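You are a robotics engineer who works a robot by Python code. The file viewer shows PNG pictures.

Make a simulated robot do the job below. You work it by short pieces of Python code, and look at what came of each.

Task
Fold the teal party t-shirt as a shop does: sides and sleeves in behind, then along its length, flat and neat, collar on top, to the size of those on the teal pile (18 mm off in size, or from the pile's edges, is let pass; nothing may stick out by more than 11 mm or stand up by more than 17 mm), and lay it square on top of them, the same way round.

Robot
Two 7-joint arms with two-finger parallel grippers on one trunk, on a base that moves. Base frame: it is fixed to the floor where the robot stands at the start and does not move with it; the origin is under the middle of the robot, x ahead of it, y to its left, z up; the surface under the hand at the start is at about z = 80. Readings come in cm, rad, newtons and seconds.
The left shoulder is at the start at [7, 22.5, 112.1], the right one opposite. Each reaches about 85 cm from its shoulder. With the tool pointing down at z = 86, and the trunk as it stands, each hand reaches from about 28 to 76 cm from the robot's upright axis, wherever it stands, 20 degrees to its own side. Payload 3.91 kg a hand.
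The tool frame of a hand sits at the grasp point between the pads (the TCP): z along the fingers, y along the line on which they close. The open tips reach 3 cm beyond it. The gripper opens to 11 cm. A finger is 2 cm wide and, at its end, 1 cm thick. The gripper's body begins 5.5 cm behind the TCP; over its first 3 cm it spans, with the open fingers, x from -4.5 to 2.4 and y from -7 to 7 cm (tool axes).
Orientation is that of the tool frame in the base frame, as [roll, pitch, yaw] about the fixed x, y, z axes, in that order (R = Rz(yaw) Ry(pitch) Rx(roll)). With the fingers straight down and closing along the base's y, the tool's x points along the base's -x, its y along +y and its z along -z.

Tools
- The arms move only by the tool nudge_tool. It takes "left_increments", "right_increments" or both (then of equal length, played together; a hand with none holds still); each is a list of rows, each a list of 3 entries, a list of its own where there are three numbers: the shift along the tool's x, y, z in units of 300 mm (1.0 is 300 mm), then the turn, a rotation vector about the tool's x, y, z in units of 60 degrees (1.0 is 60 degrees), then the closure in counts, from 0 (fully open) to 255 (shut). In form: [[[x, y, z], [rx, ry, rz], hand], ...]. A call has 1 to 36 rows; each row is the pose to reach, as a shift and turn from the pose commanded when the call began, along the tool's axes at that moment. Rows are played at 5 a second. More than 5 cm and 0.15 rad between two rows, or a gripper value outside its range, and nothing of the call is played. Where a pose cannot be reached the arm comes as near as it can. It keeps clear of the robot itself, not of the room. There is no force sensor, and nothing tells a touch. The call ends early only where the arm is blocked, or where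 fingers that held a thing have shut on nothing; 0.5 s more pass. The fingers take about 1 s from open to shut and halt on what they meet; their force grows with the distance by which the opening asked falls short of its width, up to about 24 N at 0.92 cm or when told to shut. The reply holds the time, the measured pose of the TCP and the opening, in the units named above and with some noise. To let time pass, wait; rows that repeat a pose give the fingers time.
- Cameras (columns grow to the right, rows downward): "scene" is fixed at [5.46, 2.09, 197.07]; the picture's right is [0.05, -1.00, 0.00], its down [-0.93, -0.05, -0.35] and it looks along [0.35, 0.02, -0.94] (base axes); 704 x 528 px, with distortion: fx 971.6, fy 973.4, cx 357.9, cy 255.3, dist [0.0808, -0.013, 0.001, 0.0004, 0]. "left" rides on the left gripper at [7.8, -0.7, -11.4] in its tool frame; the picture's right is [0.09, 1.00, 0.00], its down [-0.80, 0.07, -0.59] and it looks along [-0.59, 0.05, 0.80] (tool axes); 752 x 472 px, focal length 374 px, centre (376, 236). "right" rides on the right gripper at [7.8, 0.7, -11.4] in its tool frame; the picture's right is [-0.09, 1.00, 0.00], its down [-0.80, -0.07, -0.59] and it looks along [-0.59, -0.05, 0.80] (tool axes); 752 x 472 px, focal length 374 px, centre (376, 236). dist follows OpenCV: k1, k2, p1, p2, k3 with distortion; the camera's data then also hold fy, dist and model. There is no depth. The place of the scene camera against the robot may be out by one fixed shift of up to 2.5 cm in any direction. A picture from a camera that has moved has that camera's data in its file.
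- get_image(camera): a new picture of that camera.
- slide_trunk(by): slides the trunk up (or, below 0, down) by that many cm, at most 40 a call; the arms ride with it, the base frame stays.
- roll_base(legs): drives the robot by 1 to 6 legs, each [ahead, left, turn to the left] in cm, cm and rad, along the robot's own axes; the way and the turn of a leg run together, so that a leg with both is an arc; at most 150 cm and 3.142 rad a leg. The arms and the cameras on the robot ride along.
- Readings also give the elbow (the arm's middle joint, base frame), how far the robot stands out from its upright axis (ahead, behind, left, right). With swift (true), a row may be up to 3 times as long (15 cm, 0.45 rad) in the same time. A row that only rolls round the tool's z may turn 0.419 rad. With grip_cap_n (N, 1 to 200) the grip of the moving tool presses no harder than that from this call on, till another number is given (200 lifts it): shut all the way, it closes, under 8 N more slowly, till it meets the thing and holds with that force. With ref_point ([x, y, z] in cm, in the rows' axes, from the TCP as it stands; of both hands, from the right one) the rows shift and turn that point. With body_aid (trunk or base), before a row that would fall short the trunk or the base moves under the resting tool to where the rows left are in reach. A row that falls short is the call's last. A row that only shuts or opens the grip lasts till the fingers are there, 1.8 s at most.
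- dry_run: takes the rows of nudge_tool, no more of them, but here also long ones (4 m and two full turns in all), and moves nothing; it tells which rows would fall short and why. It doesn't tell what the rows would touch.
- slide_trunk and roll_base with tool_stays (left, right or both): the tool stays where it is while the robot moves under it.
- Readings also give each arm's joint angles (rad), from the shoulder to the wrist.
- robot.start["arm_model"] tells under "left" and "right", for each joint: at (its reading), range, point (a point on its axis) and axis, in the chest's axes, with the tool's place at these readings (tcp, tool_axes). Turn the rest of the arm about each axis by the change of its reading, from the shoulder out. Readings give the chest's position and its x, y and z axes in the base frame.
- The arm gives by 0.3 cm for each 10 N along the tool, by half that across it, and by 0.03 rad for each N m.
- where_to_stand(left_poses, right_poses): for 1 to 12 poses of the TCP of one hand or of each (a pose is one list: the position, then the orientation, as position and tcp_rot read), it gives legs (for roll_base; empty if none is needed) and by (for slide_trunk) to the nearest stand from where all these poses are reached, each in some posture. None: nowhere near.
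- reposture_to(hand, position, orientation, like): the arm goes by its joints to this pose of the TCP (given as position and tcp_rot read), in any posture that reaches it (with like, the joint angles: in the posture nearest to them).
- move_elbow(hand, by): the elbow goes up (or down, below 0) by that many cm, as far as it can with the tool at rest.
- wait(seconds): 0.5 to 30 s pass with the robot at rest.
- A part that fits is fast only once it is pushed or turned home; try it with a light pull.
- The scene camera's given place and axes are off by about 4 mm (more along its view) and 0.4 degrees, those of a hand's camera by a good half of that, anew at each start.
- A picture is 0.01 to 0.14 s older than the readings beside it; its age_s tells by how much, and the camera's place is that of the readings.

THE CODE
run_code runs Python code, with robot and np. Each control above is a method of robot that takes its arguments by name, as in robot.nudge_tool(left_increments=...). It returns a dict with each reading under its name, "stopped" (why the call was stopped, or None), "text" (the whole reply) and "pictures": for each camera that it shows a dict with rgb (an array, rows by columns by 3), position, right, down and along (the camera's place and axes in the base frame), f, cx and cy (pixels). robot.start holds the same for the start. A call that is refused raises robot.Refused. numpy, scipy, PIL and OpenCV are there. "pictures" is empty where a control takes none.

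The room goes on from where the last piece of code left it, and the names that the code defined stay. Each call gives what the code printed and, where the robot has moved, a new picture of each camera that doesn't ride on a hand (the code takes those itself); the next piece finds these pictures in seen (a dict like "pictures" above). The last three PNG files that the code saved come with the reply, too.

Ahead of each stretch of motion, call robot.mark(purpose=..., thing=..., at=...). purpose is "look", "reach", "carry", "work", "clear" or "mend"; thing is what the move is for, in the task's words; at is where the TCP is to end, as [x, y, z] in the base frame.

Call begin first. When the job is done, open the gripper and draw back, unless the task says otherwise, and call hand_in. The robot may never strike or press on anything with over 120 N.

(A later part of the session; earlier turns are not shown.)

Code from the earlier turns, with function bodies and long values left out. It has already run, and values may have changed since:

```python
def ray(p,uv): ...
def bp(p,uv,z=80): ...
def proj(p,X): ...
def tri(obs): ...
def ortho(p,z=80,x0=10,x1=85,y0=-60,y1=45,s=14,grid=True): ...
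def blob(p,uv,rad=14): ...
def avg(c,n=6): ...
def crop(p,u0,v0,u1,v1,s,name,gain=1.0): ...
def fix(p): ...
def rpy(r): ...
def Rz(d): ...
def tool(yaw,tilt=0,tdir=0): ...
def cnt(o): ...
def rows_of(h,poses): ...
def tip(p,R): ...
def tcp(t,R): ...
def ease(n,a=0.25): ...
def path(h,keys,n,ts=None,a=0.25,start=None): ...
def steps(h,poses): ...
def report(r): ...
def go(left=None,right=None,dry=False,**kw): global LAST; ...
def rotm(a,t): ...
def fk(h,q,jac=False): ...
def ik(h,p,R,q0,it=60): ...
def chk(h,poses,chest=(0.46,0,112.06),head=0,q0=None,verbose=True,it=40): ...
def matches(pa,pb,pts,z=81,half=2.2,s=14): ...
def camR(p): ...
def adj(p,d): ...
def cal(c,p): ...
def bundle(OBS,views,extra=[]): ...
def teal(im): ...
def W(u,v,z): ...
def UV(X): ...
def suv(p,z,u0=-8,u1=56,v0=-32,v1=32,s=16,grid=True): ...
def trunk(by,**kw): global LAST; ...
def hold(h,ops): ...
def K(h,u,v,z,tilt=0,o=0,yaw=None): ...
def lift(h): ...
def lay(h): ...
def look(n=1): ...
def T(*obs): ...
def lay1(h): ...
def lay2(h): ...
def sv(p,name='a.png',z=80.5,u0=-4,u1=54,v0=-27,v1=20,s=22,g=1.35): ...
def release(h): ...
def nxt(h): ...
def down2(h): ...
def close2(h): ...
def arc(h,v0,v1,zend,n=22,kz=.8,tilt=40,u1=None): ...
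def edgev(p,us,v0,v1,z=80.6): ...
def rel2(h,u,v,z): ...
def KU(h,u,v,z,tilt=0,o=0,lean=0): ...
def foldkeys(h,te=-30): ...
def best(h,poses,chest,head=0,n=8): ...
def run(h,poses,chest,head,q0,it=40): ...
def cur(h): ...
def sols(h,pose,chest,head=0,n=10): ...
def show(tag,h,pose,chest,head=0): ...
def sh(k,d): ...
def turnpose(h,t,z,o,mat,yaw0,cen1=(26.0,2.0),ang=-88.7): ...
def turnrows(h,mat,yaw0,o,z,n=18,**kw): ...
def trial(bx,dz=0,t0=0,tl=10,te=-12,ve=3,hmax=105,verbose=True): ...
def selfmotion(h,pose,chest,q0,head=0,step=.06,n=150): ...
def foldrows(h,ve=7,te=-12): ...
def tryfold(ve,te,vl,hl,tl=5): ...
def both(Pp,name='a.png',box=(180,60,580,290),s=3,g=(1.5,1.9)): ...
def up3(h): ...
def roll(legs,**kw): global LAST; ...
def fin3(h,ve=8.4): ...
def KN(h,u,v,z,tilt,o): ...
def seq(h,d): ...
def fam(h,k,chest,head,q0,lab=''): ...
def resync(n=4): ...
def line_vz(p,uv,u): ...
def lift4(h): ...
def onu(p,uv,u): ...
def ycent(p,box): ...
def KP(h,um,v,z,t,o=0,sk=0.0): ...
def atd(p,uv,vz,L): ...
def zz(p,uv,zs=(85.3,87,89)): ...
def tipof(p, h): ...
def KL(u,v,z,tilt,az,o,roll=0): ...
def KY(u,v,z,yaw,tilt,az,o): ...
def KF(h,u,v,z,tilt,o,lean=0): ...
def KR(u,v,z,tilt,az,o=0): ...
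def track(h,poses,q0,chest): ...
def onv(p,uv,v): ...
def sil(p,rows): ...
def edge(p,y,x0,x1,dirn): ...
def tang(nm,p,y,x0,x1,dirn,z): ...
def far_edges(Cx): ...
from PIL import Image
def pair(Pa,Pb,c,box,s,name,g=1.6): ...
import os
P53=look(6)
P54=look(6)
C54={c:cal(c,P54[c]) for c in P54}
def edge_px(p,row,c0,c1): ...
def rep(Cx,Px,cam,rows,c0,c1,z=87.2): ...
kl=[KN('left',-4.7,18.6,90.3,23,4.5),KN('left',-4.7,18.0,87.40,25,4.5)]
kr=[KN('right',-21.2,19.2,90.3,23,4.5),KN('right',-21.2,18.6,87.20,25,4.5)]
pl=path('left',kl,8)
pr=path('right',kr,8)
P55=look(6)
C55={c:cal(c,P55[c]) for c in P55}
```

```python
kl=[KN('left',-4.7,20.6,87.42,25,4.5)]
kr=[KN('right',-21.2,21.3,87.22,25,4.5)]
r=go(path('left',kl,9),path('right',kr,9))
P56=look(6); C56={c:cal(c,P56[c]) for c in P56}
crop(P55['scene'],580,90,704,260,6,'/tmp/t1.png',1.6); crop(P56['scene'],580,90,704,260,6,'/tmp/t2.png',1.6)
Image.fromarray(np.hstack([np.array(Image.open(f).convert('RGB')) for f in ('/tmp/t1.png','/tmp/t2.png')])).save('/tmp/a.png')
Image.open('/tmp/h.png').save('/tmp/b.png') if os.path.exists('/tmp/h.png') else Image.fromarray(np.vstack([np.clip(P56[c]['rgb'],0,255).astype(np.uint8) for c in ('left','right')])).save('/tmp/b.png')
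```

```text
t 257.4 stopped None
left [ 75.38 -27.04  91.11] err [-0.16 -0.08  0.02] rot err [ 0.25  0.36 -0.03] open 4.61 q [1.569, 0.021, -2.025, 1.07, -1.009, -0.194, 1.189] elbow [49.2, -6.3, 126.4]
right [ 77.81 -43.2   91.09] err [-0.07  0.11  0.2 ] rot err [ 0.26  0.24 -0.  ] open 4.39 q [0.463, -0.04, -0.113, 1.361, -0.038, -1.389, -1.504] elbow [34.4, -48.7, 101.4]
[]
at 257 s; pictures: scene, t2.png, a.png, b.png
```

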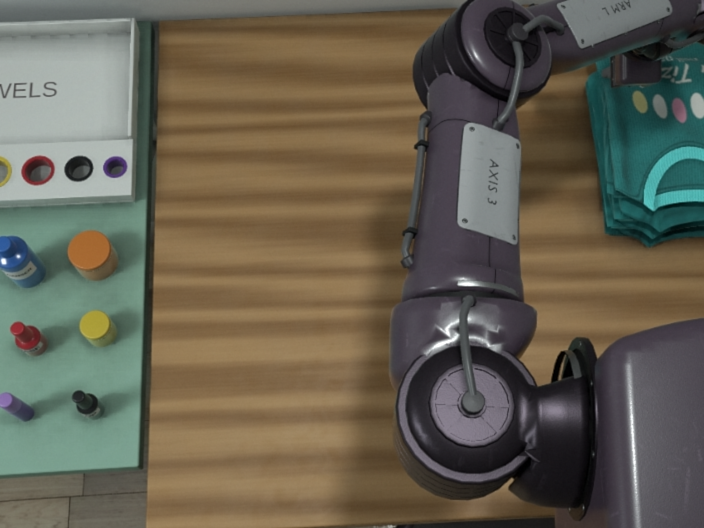

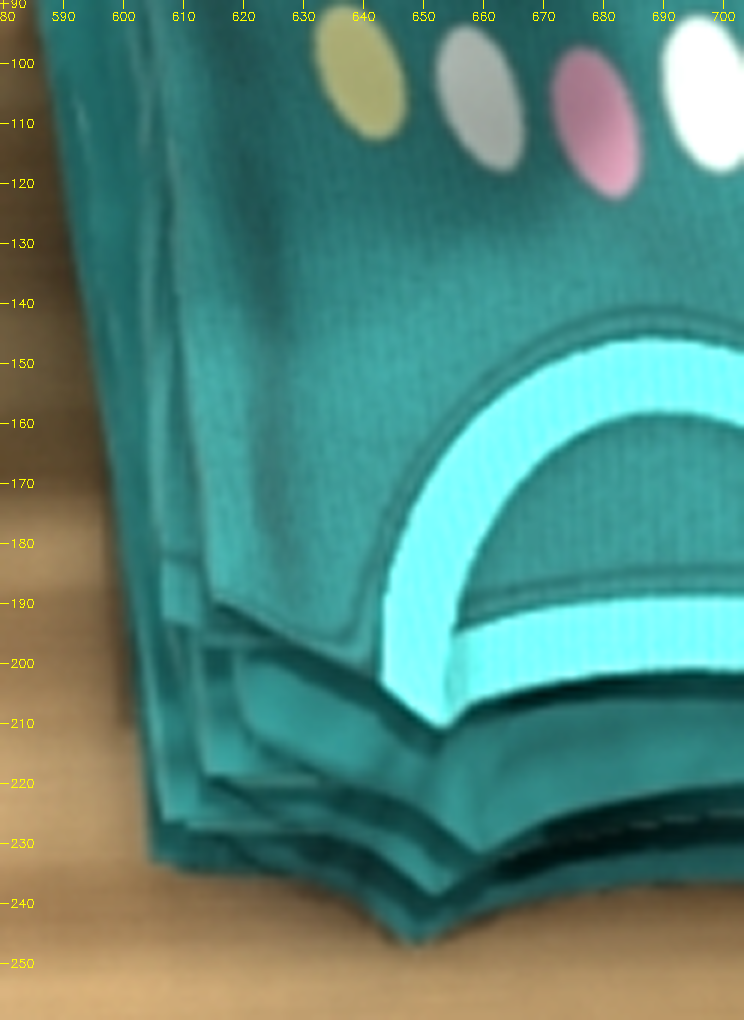

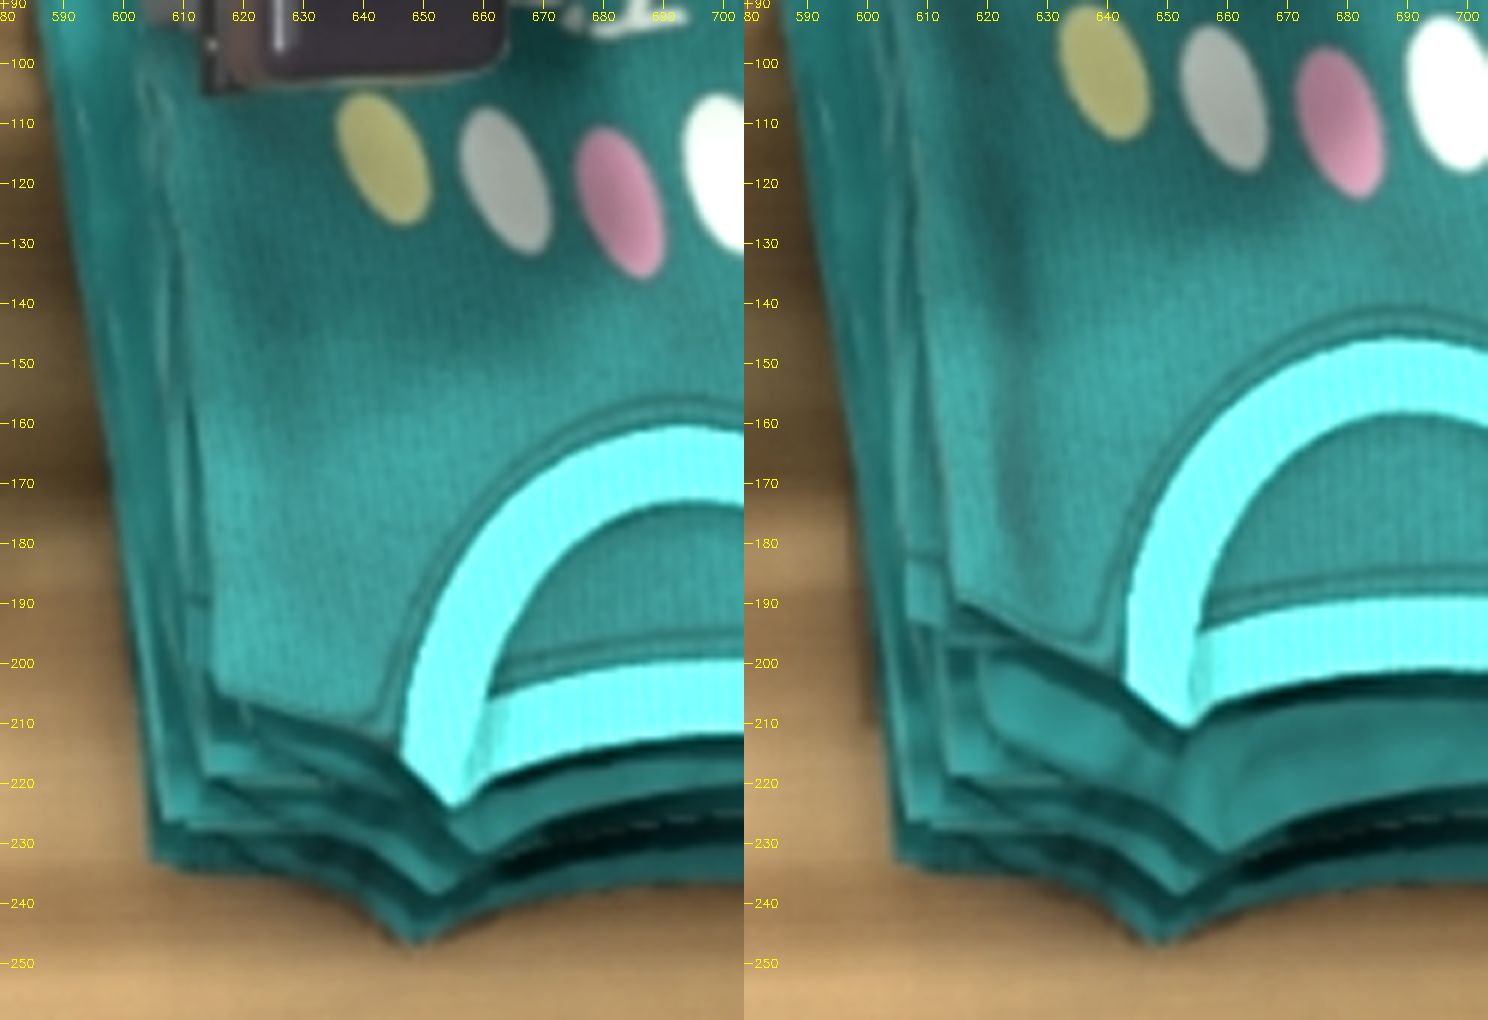

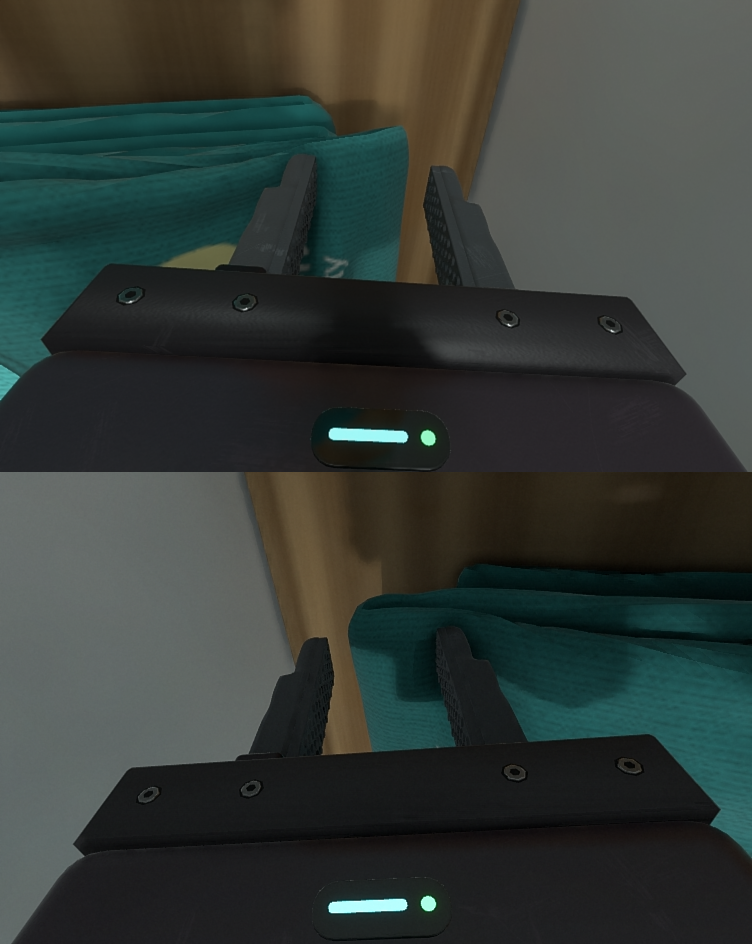

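```python
S5,S6=C55['scene'],C56['scene']
print('hem seam',zz(S5,(612,190),(86.5,)),zz(S6,(608,182),(86.5,)))
print('hem edge',zz(S6,(609,193.5),(86.5,)),zz(S6,(620,196.5),(86.3,)))
print('shoulder corner',zz(S5,(615.5,205),(87.5,)),zz(S6,(615.5,189.5),(87.5,)))
print('collar tip',zz(S5,(655,224),(87.5,)),zz(S6,(653,211),(87.5,)))
print('yellow',zz(S5,(643.5,116),(88,)),zz(S6,(639.5,101.5),(88,)))
print('pile tip',zz(S6,(659,231),(85.5,)),'pile hem corner',zz(S6,(614,218.5),(85.0,)))
far_edges(C55); far_edges(C56)
pair(P55,P56,'left',(0,80,480,230),3,'/tmp/a.png')
pair(P55,P56,'right',(290,80,752,230),3,'/tmp/b.png',2.0)
crop(P56['scene'],590,170,660,230,16,'/tmp/c.png',1.8)
for f in ['/tmp/a.png','/tmp/b.png','/tmp/c.png']:
    Image.open(f).save(f)
```

```text
hem seam [array([-3.1,  3.2, 86.5])] [array([-2.8,  4.3, 86.5])]
hem edge [array([-2.7,  2.8, 86.5])] [array([-4. ,  2.4, 86.3])]
shoulder corner [array([-2.9,  0.8, 87.5])] [array([-3.2,  2.8, 87.5])]
collar tip [array([-7.3, -2. , 87.5])] [array([-7.3, -0.3, 87.5])]
yellow [array([-8. , 12.5, 88. ])] [array([-7.8, 14.5, 88. ])]
pile tip [array([-8.3, -2.1, 85.5])] pile hem corner [array([-3.3,  0. , 85. ])]
L corner 442.1 148 u -3.9 v 23.93 at z 87.6 incl 38
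R 315.8 143 u -22.0 v 24.45 at z 87.6 incl 37
R 339.3 257 u -14.9 v 24.41 at z 87.6 incl 37
L corner 407.8 153 u -4.0 v 24.47 at z 87.6 incl 32
R 351.1 147 u -22.0 v 25.17 at z 87.6 incl 31
R 369.8 267 u -14.8 v 25.06 at z 87.6 incl 31
at 257 s; pictures: a.png, b.png, c.png
```

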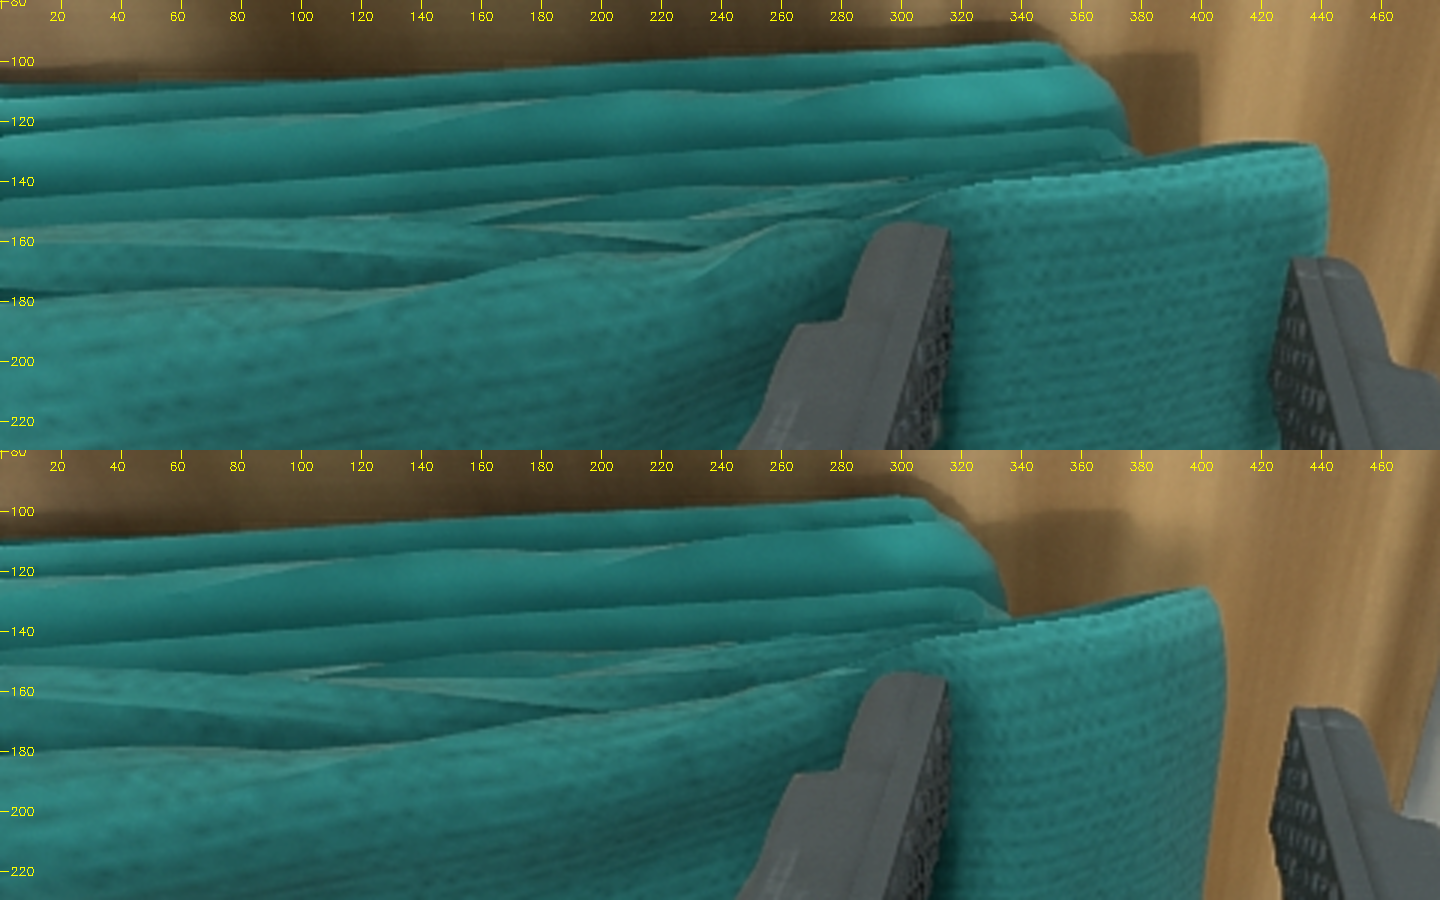

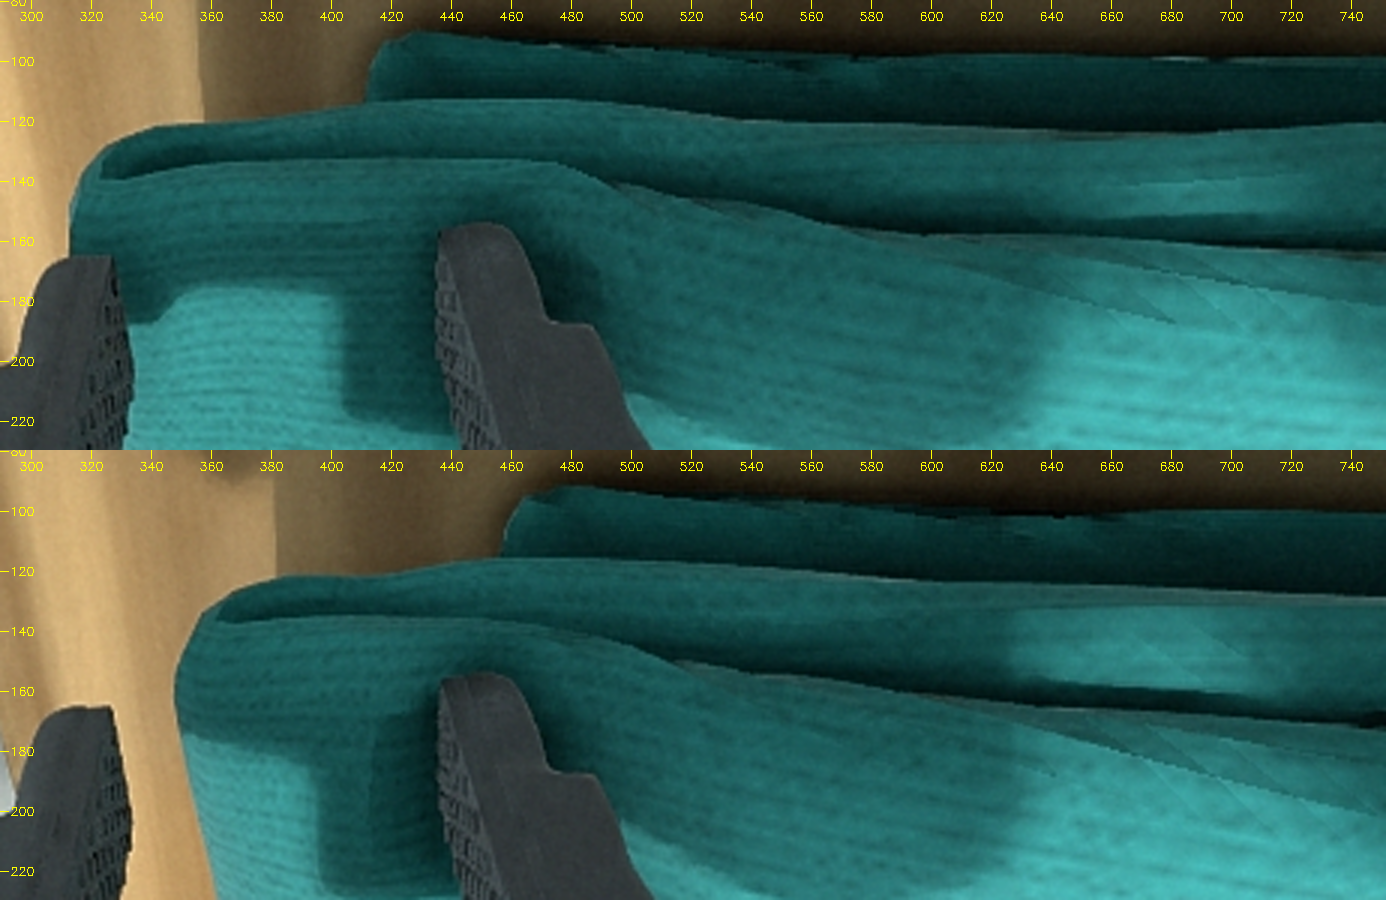

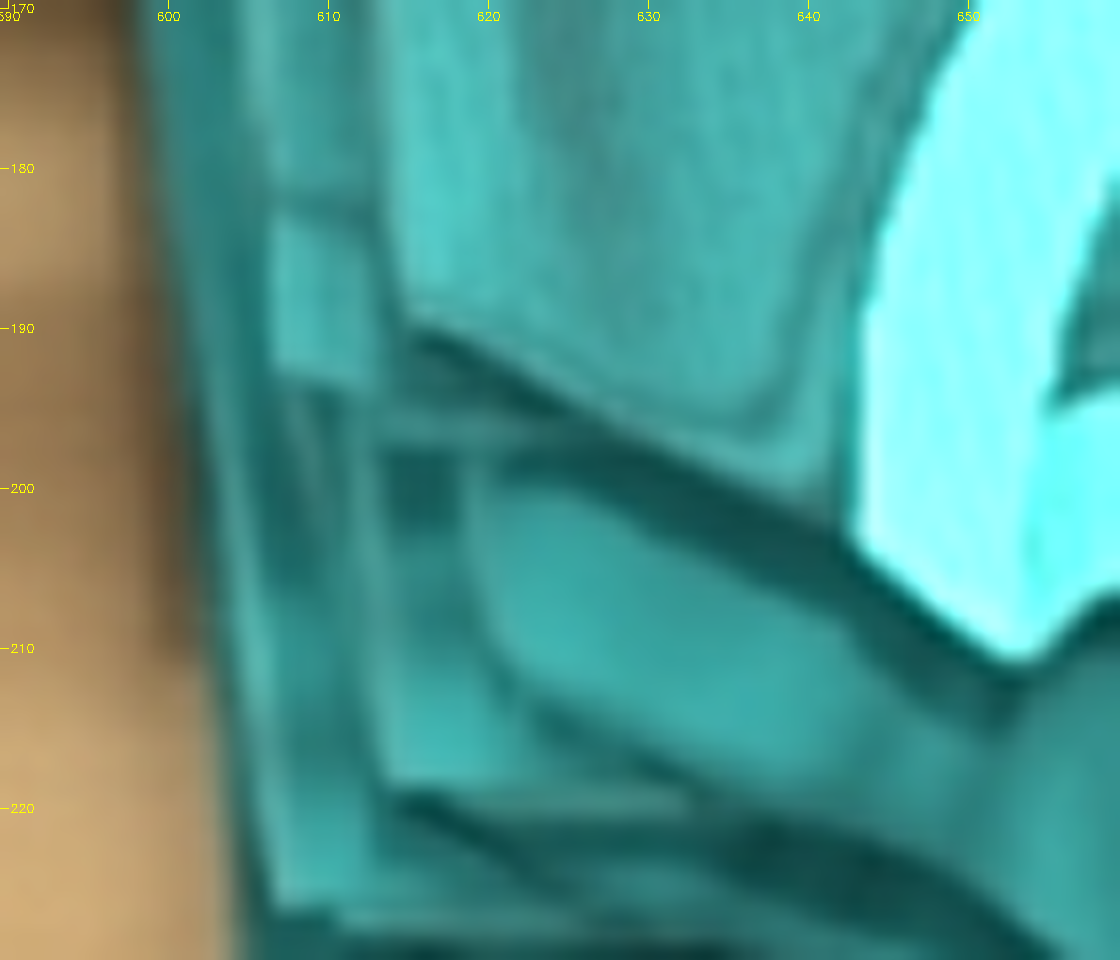

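```python
kl=[KN('left',-4.75,22.3,87.40,25,4.5)]
kr=[KN('right',-21.2,22.9,87.20,25,4.5)]
r=go(path('left',kl,7),path('right',kr,7))
P57=look(6); C57={c:cal(c,P57[c]) for c in P57}
crop(P56['scene'],580,90,704,260,6,'/tmp/t1.png',1.6); crop(P57['scene'],580,90,704,260,6,'/tmp/t2.png',1.6)
Image.fromarray(np.hstack([np.array(Image.open(f).convert('RGB')) for f in ('/tmp/t1.png','/tmp/t2.png')])).save('/tmp/a.png')
Image.fromarray(np.vstack([np.clip(P57[c]['rgb'],0,255).astype(np.uint8) for c in ('left','right')])).save('/tmp/b.png')
crop(P57['scene'],590,160,660,220,14,'/tmp/c.png',1.8)
far_edges(C57)
```

```text
t 259.2 stopped None
left [ 77.19 -26.94  91.1 ] err [-0.05 -0.1   0.03] rot err [ 0.25  0.36 -0.03] open 4.61 q [1.555, -0.014, -2.032, 0.965, -0.995, -0.155, 1.136] elbow [49.1, -7.4, 126.0]
right [ 79.42 -43.08  91.08] err [-0.06  0.07  0.21] rot err [ 0.28  0.13 -0.  ] open 4.39 q [0.517, -0.058, -0.108, 1.283, 0.019, -1.365, -1.562] elbow [35.8, -48.2, 102.3]
[]
L corner 372.1 156 u -4.0 v 24.48 at z 87.6 incl 27
R 389.7 152 u -21.9 v 24.90 at z 87.6 incl 25
R 389.0 274 u -14.6 v 25.52 at z 87.6 incl 27
at 259 s; pictures: scene, a.png, b.png, c.png
```

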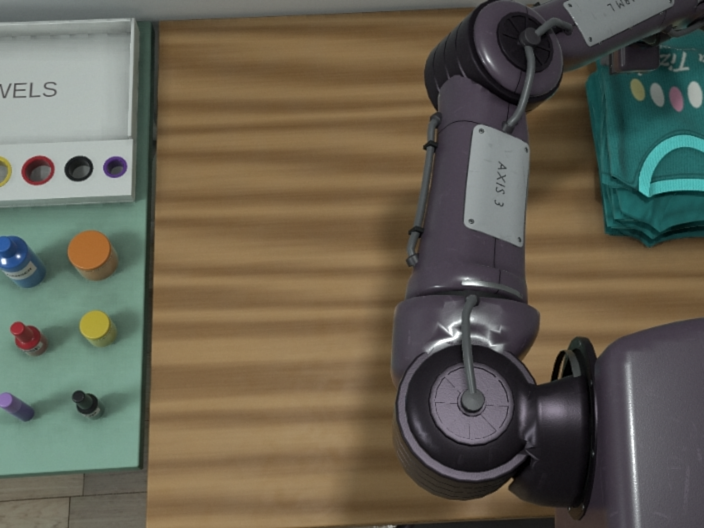

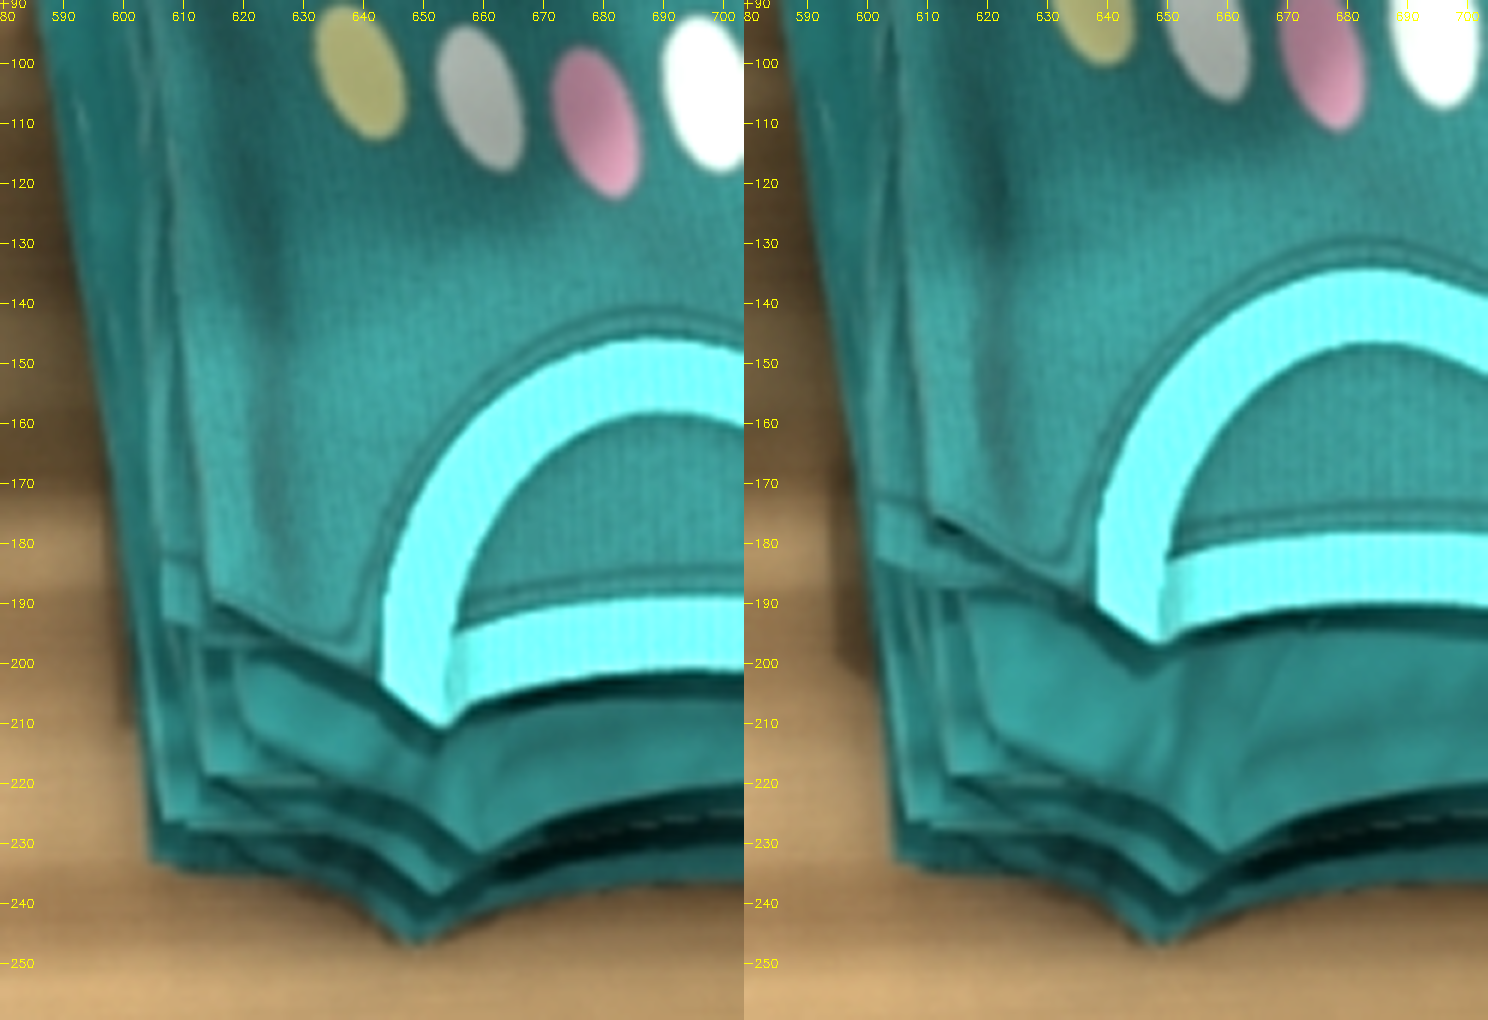

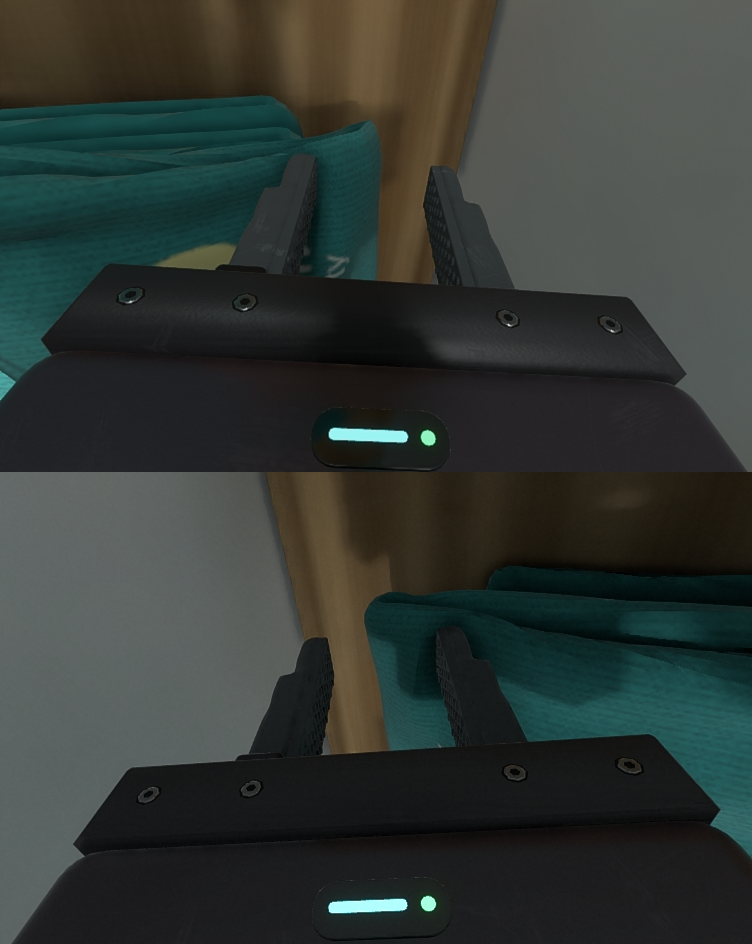

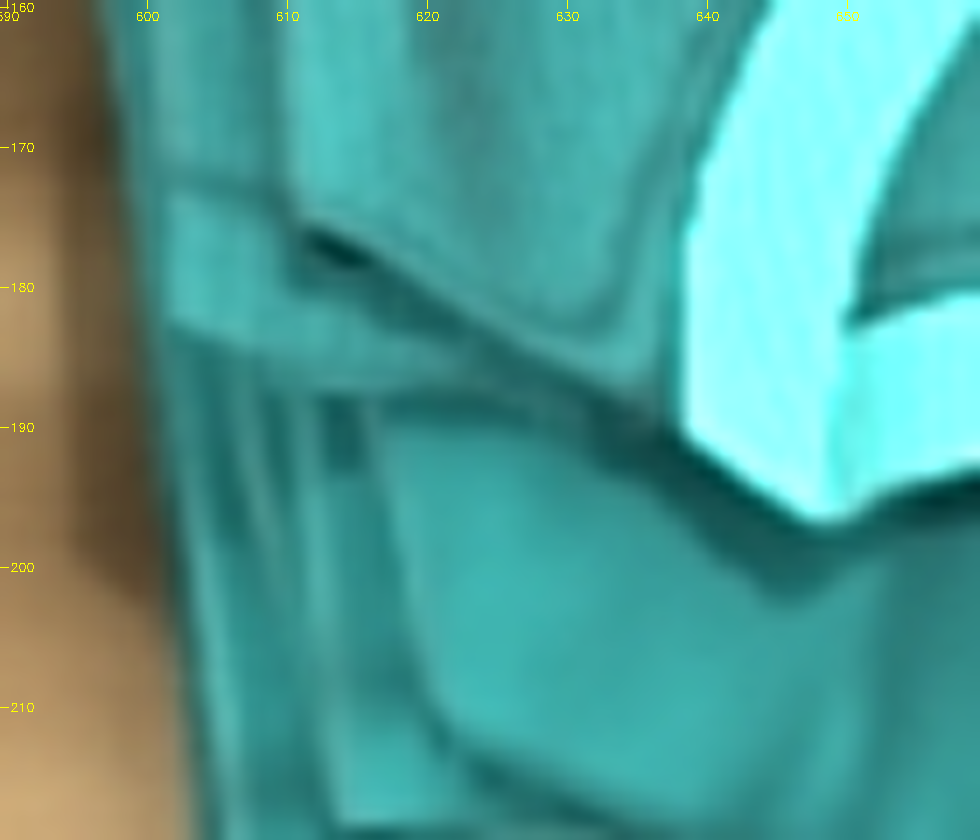

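```python
kl=[KN('left',-4.75,22.1,90.2,25,4.5),KN('left',-4.3,13,91.2,30,4.5),KN('left',-3.9,4.6,90.0,35,4.5)]
kr=[KN('right',-21.2,22.7,90.2,26,4.5),KN('right',-21.7,14,91.2,33,4.5),KN('right',-22.2,5.0,90.0,38,4.5)]
pl=path('left',kl,12); pr=path('right',kr,12)
r=go(pl,pr,dry=True)
robot.mark(purpose="mend",thing="teal party t-shirt (hem corners, to draw the bundle back square)",at=[float(x) for x in kl[-1][0]])
r=go(pl,pr)
P58=look(6); C58={c:cal(c,P58[c]) for c in P58}
crop(P58['left'],130,50,400,290,4,'/tmp/a.png',1.6)
crop(P58['right'],400,50,680,290,4,'/tmp/b.png',2.0)
Image.fromarray(np.vstack([np.clip(P58[c]['rgb'],0,255).astype(np.uint8) for c in ('left','right')])).save('/tmp/c.png')
```

```text
left max step [2.84 0.02]
right max step [2.88 0.03]
every row is in reach
t 262.2 stopped None
left [ 58.86 -27.89  93.78] err [-0.04 -0.07  0.03] rot err [ 0.28  0.1  -0.15] open 4.61 q [1.676, 0.075, -2.032, 1.813, -1.274, -0.593, 1.857] elbow [49.2, -4.7, 129.7]
right [ 60.91 -45.99  93.91] err [-0.01  0.02  0.16] rot err [ 0.52  0.03 -0.  ] open 4.39 q [-0.213, 0.014, -0.093, 2.161, -0.012, -1.281, -1.562] elbow [14.9, -50.5, 97.6]
[]
at 262 s; pictures: scene, a.png, b.png, c.png
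```

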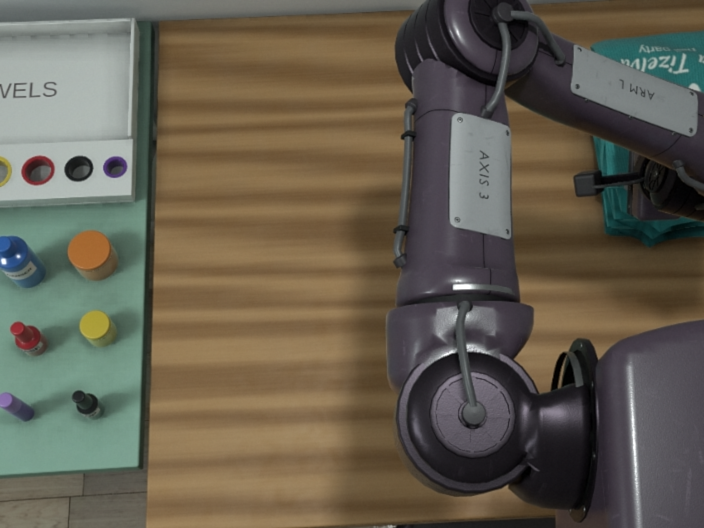

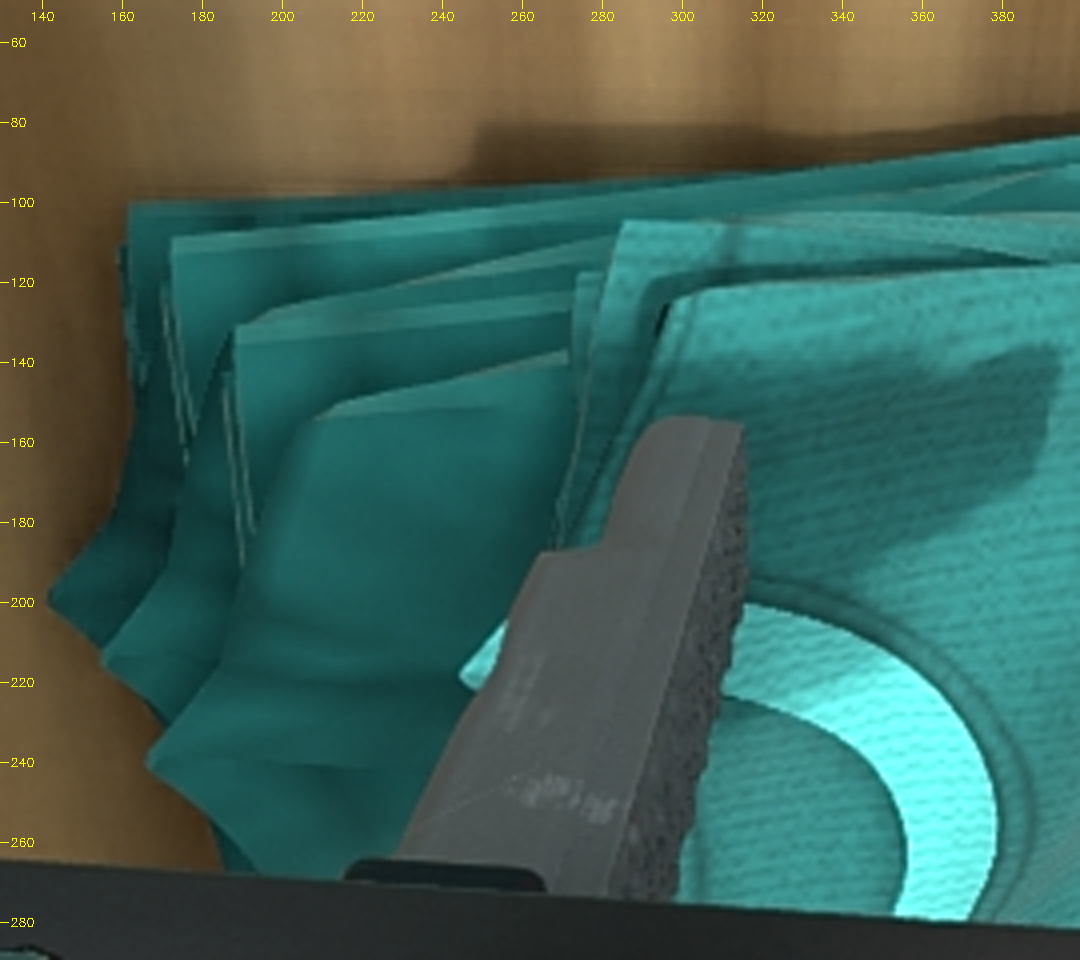

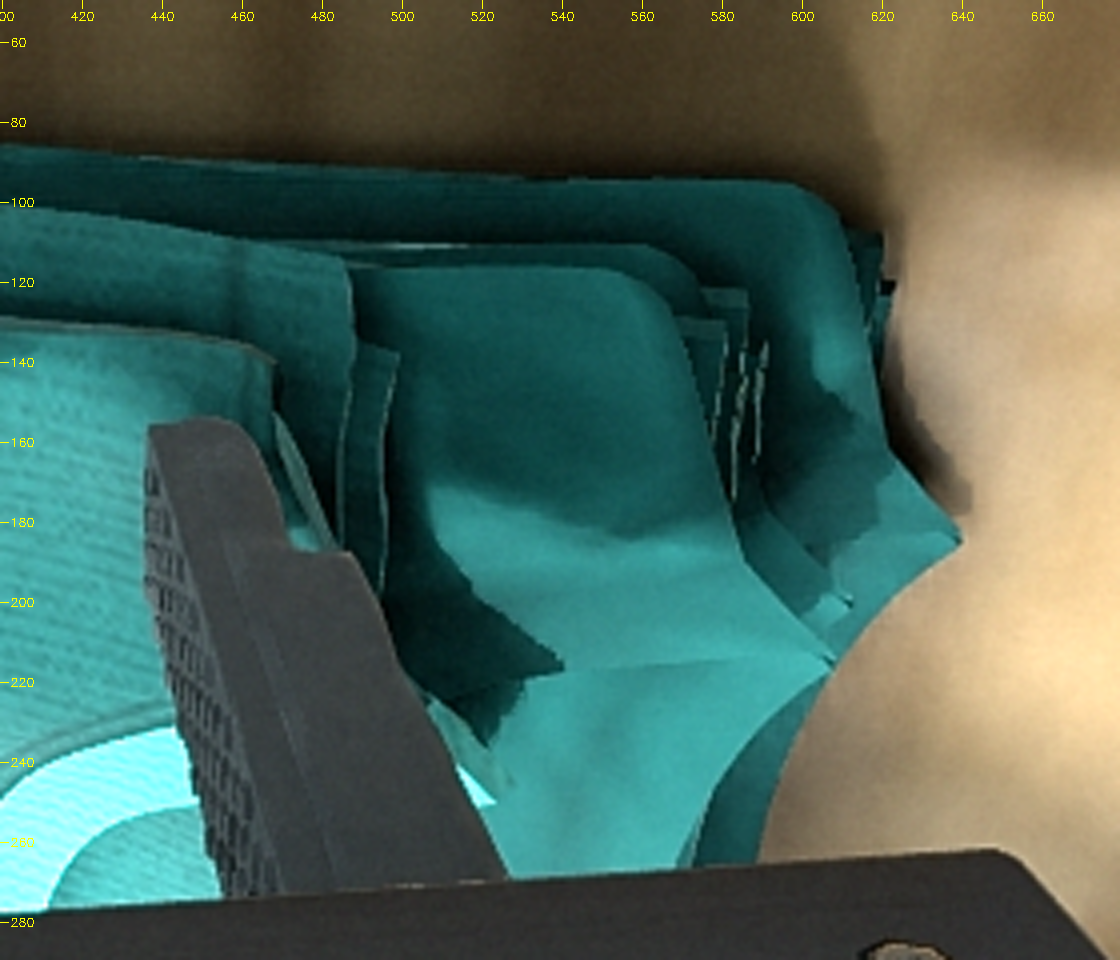

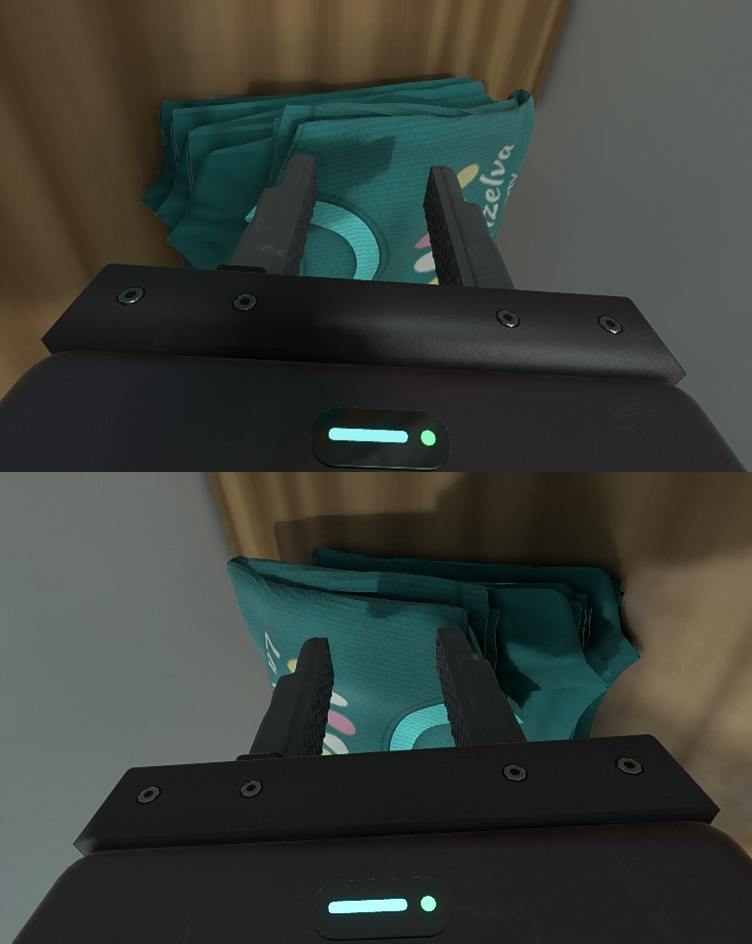

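```python
L=C58['left'];R_=C58['right']
print('LEFT')
for nm,uv,zs in [('flap corner',(285,105),(86.3,86.7,87.2)),('flap edge',(277,135),(86.3,86.7)),('flap edge2',(270,170),(86.3,86.7)),('body hem corner',(274,117.5),(86.1,86.3)),('body hem edge',(271,150),(86.1,)),
                 ('shoulder corner',(297,125),(87,87.5,88)),('shoulder edge',(291,152),(87,87.5,88)),('shoulder edge2',(272,185),(87,87.5,88)),('collar tip',(244,219),(87,87.5,88)),
                 ('pile hem corner',(189,131),(85,)),('pile tip',(166,241),(85.5,)),('pile top side',(268,138),(85.5,86))]:
    print(nm,zz(L,uv,zs))
print('RIGHT')
for nm,uv,zs in [('flap corner',(486,115),(86.3,86.7,87.2)),('flap edge',(488,140),(86.3,86.7)),('flap edge2',(484,180),(86.3,86.7)),('body hem corner',(499,138),(86.1,86.3)),('body hem edge',(495,180),(86.1,)),
                 ('shoulder corner',(467,139),(87,87.5,88)),('shoulder edge',(469,153),(87,87.5,88)),('shoulder edge2',(483,186),(87,87.5,88)),('collar tip',(523,250),(87,87.5,88)),
                 ('pile hem corner',(581,129),(85,)),('pile tip',(608,216),(85.5,)),('pile top side',(500,116),(85.5,86))]:
    print(nm,zz(R_,uv,zs))
print(UV(L['position']) if 'position' in L else L.keys())
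for Cc,u0,u1,nm in ((L,-10,1,'/tmp/a.png'),(R_,-27,-16,'/tmp/b.png')):
    a=suv(Cc,86.6,u0,u1,-3,12,70)
    Image.fromarray(np.clip(a.astype(float)*1.7,0,255).astype(np.uint8)).save(nm)
```

```text
LEFT
flap corner [array([-2. ,  4.7, 86.3]), array([-1.8,  4.5, 86.7]), array([-1.7,  4.3, 87.2])]
flap edge [array([-3.3,  4.2, 86.3]), array([-3.2,  4.1, 86.7])]
flap edge2 [array([-5.1,  3.7, 86.3]), array([-4.9,  3.6, 86.7])]
body hem corner [array([-2.6,  4.2, 86.1]), array([-2.5,  4.1, 86.3])]
body hem edge [array([-4.1,  3.9, 86.1])]
shoulder corner [array([-2.7,  4.9, 87. ]), array([-2.5,  4.7, 87.5]), array([-2.3,  4.5, 88. ])]
shoulder edge [array([-4. ,  4.6, 87. ]), array([-3.7,  4.4, 87.5]), array([-3.5,  4.1, 88. ])]
shoulder edge2 [array([-5.5,  3.5, 87. ]), array([-5.2,  3.3, 87.5]), array([-4.9,  3.1, 88. ])]
collar tip [array([-7. ,  1.9, 87. ]), array([-6.7,  1.8, 87.5]), array([-6.3,  1.7, 88. ])]
pile hem corner [array([-3.1,  0.7, 85. ])]
pile tip [array([-8.1, -1.5, 85.5])]
pile top side [array([-3.8,  4.1, 85.5]), array([-3.5,  3.9, 86. ])]
RIGHT
flap corner [array([-23.4,   4.7,  86.3]), array([-23.6,   4.5,  86.7]), array([-23.8,   4.3,  87.2])]
flap edge [array([-22.2,   4.5,  86.3]), array([-22.4,   4.3,  86.7])]
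flap edge2 [array([-20.1,   4.5,  86.3]), array([-20.3,   4.4,  86.7])]
body hem corner [array([-22.3,   4.1,  86.1]), array([-22.4,   4. ,  86.3])]
body hem edge [array([-20.1,   4. ,  86.1])]
shoulder corner [array([-22.4,   5.3,  87. ]), array([-22.7,   5. ,  87.5]), array([-22.9,   4.8,  88. ])]
shoulder edge [array([-21.7,   5.1,  87. ]), array([-22. ,   4.9,  87.5]), array([-22.3,   4.6,  88. ])]
shoulder edge2 [array([-20.1,   4.3,  87. ]), array([-20.4,   4.1,  87.5]), array([-20.8,   3.8,  88. ])]
collar tip [array([-17. ,   1.8,  87. ]), array([-17.5,   1.7,  87.5]), array([-17.9,   1.6,  88. ])]
pile hem corner [array([-22.9,   0.9,  85. ])]
pile tip [array([-19.3,  -1.2,  85.5])]
pile top side [array([-23.2,   4.3,  85.5]), array([-23.3,   4.2,  86. ])]
[[ 3.73 -2.31]]
at 262 s; pictures: a.png, b.png
```

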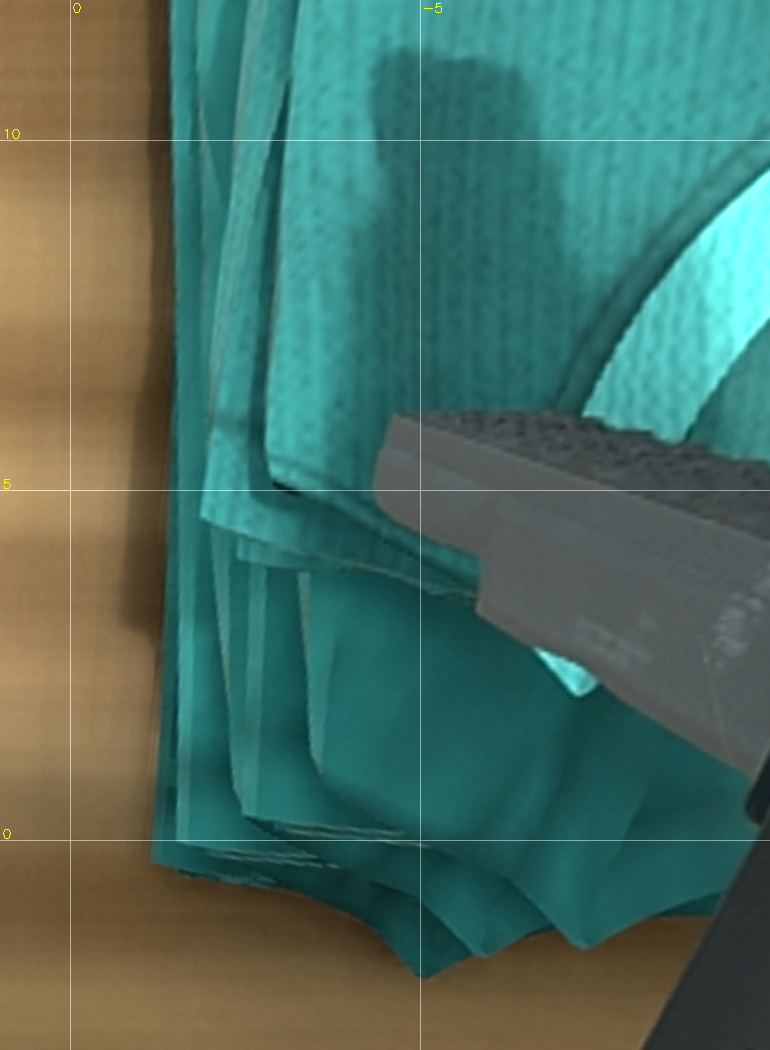

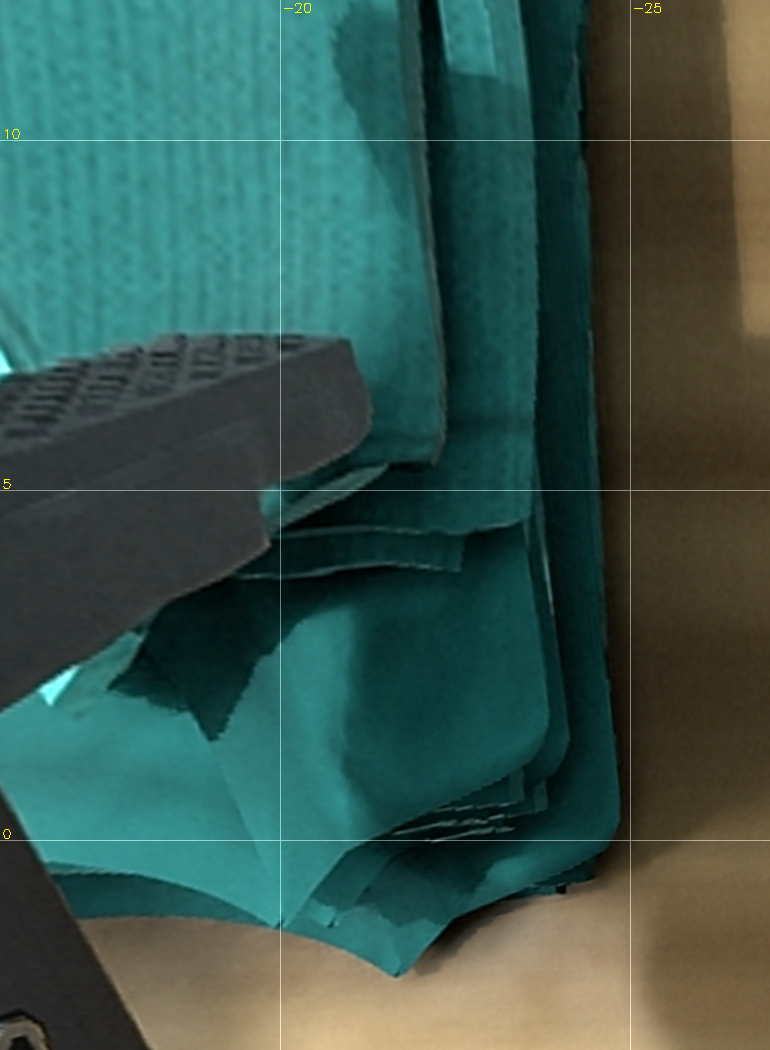

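```python
def KL(h,u,v,z,tilt,o=4.5):
    t=np.radians(tilt); return KN(h,u,v+np.cos(t),z+np.sin(t),tilt,o)
kl=[KL('left',-3.3,3.6,88.1,57)]
kr=[KL('right',-22.3,3.9,88.0,57)]
pl=path('left',kl,7); pr=path('right',kr,7)
pl2=pl+[KL('left',-3.3,4.5,86.4,57),KL('left',-4.1,1.0,86.4,57)]
pr2=pr+[KL('right',-22.3,4.8,86.3,57),KL('right',-22.3,1.3,86.3,57)]
r=go(pl2,pr2,dry=True)
for h,pp in (('left',pl),('right',pr)):
    for p in pp:
        pts=[p[0]+p[1].apply([0,s*(2.25+1),3]) for s in (-1,1)]
        lo=min(pts,key=lambda x:x[2]); print(h,np.round(UV(lo),2),round(lo[2],2))
```

```text
left max step [3.59 0.07]
right max step [3.5  0.06]
left hand would fall short: row 9 (row 9: the arm would meet the robot's body; short by 2.5 cm and 0.0 rad; another posture of the arm reaches the last pose; with body_aid the robot looks for a place from which the rows are in reach)
left [[-3.86  3.77]] 89.32
left [[-3.76  3.74]] 89.07
left [[-3.65  3.7 ]] 88.8
left [[-3.55  3.67]] 88.56
left [[-3.44  3.64]] 88.35
left [[-3.34  3.61]] 88.17
left [[-3.3  3.6]] 88.1
right [[-22.21   4.19]] 89.28
right [[-22.22   4.14]] 89.03
right [[-22.24   4.08]] 88.76
right [[-22.26   4.03]] 88.51
right [[-22.28   3.97]] 88.27
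right [[-22.29   3.92]] 88.08
right [[-22.3   3.9]] 88.0
at 262 s; pictures: scene
```

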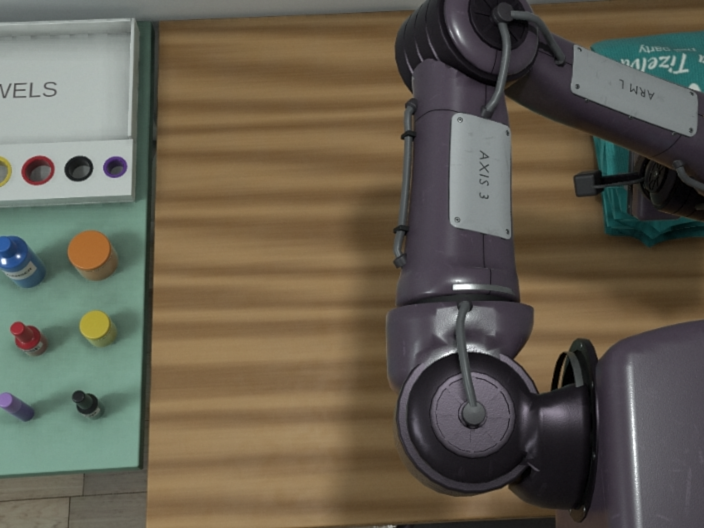

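```python
from scipy.spatial.transform import Rotation as Rot
def KL(h,u,v,z,tilt,az=0,o=4.5):
    k=KN(h,u,v,z,tilt,o); R0=Rot.from_euler('z',az,degrees=True)*k[1]
    offs=[R0.apply([0,s*(o/2+1),3]) for s in (-1,1)]
    off=min(offs,key=lambda x:x[2])
    return (np.array(W(u,v,z))-off,R0,o)
for tl,az in ((57,-12),(50,0),(50,-12),(45,0)):
    print(tl,az)
    pl=path('left',[KL('left',-3.3,3.6,88.1,tl,az)],7); pr=path('right',[KL('right',-22.3,3.9,88.0,57)],7)
    pl2=pl+[KL('left',-3.3,4.5,86.4,tl,az),KL('left',-3.7,2.7,86.4,tl,az),KL('left',-4.2,0.7,86.4,tl,az)]
    pr2=pr+[KL('right',-22.3,4.8,86.3,57),KL('right',-22.3,3,86.3,57),KL('right',-22.2,1.0,86.3,57)]
    r=go(pl2,pr2,dry=True)
```

```text
57 -12
left max step [2.06 0.08]
right max step [2.   0.06]
every row is in reach
50 0
left max step [2.06 0.05]
right max step [2.   0.06]
every row is in reach
50 -12
left max step [2.06 0.06]
right max step [2.   0.06]
every row is in reach
45 0
left max step [2.06 0.03]
right max step [2.   0.06]
every row is in reach
at 262 s; pictures: scene
```

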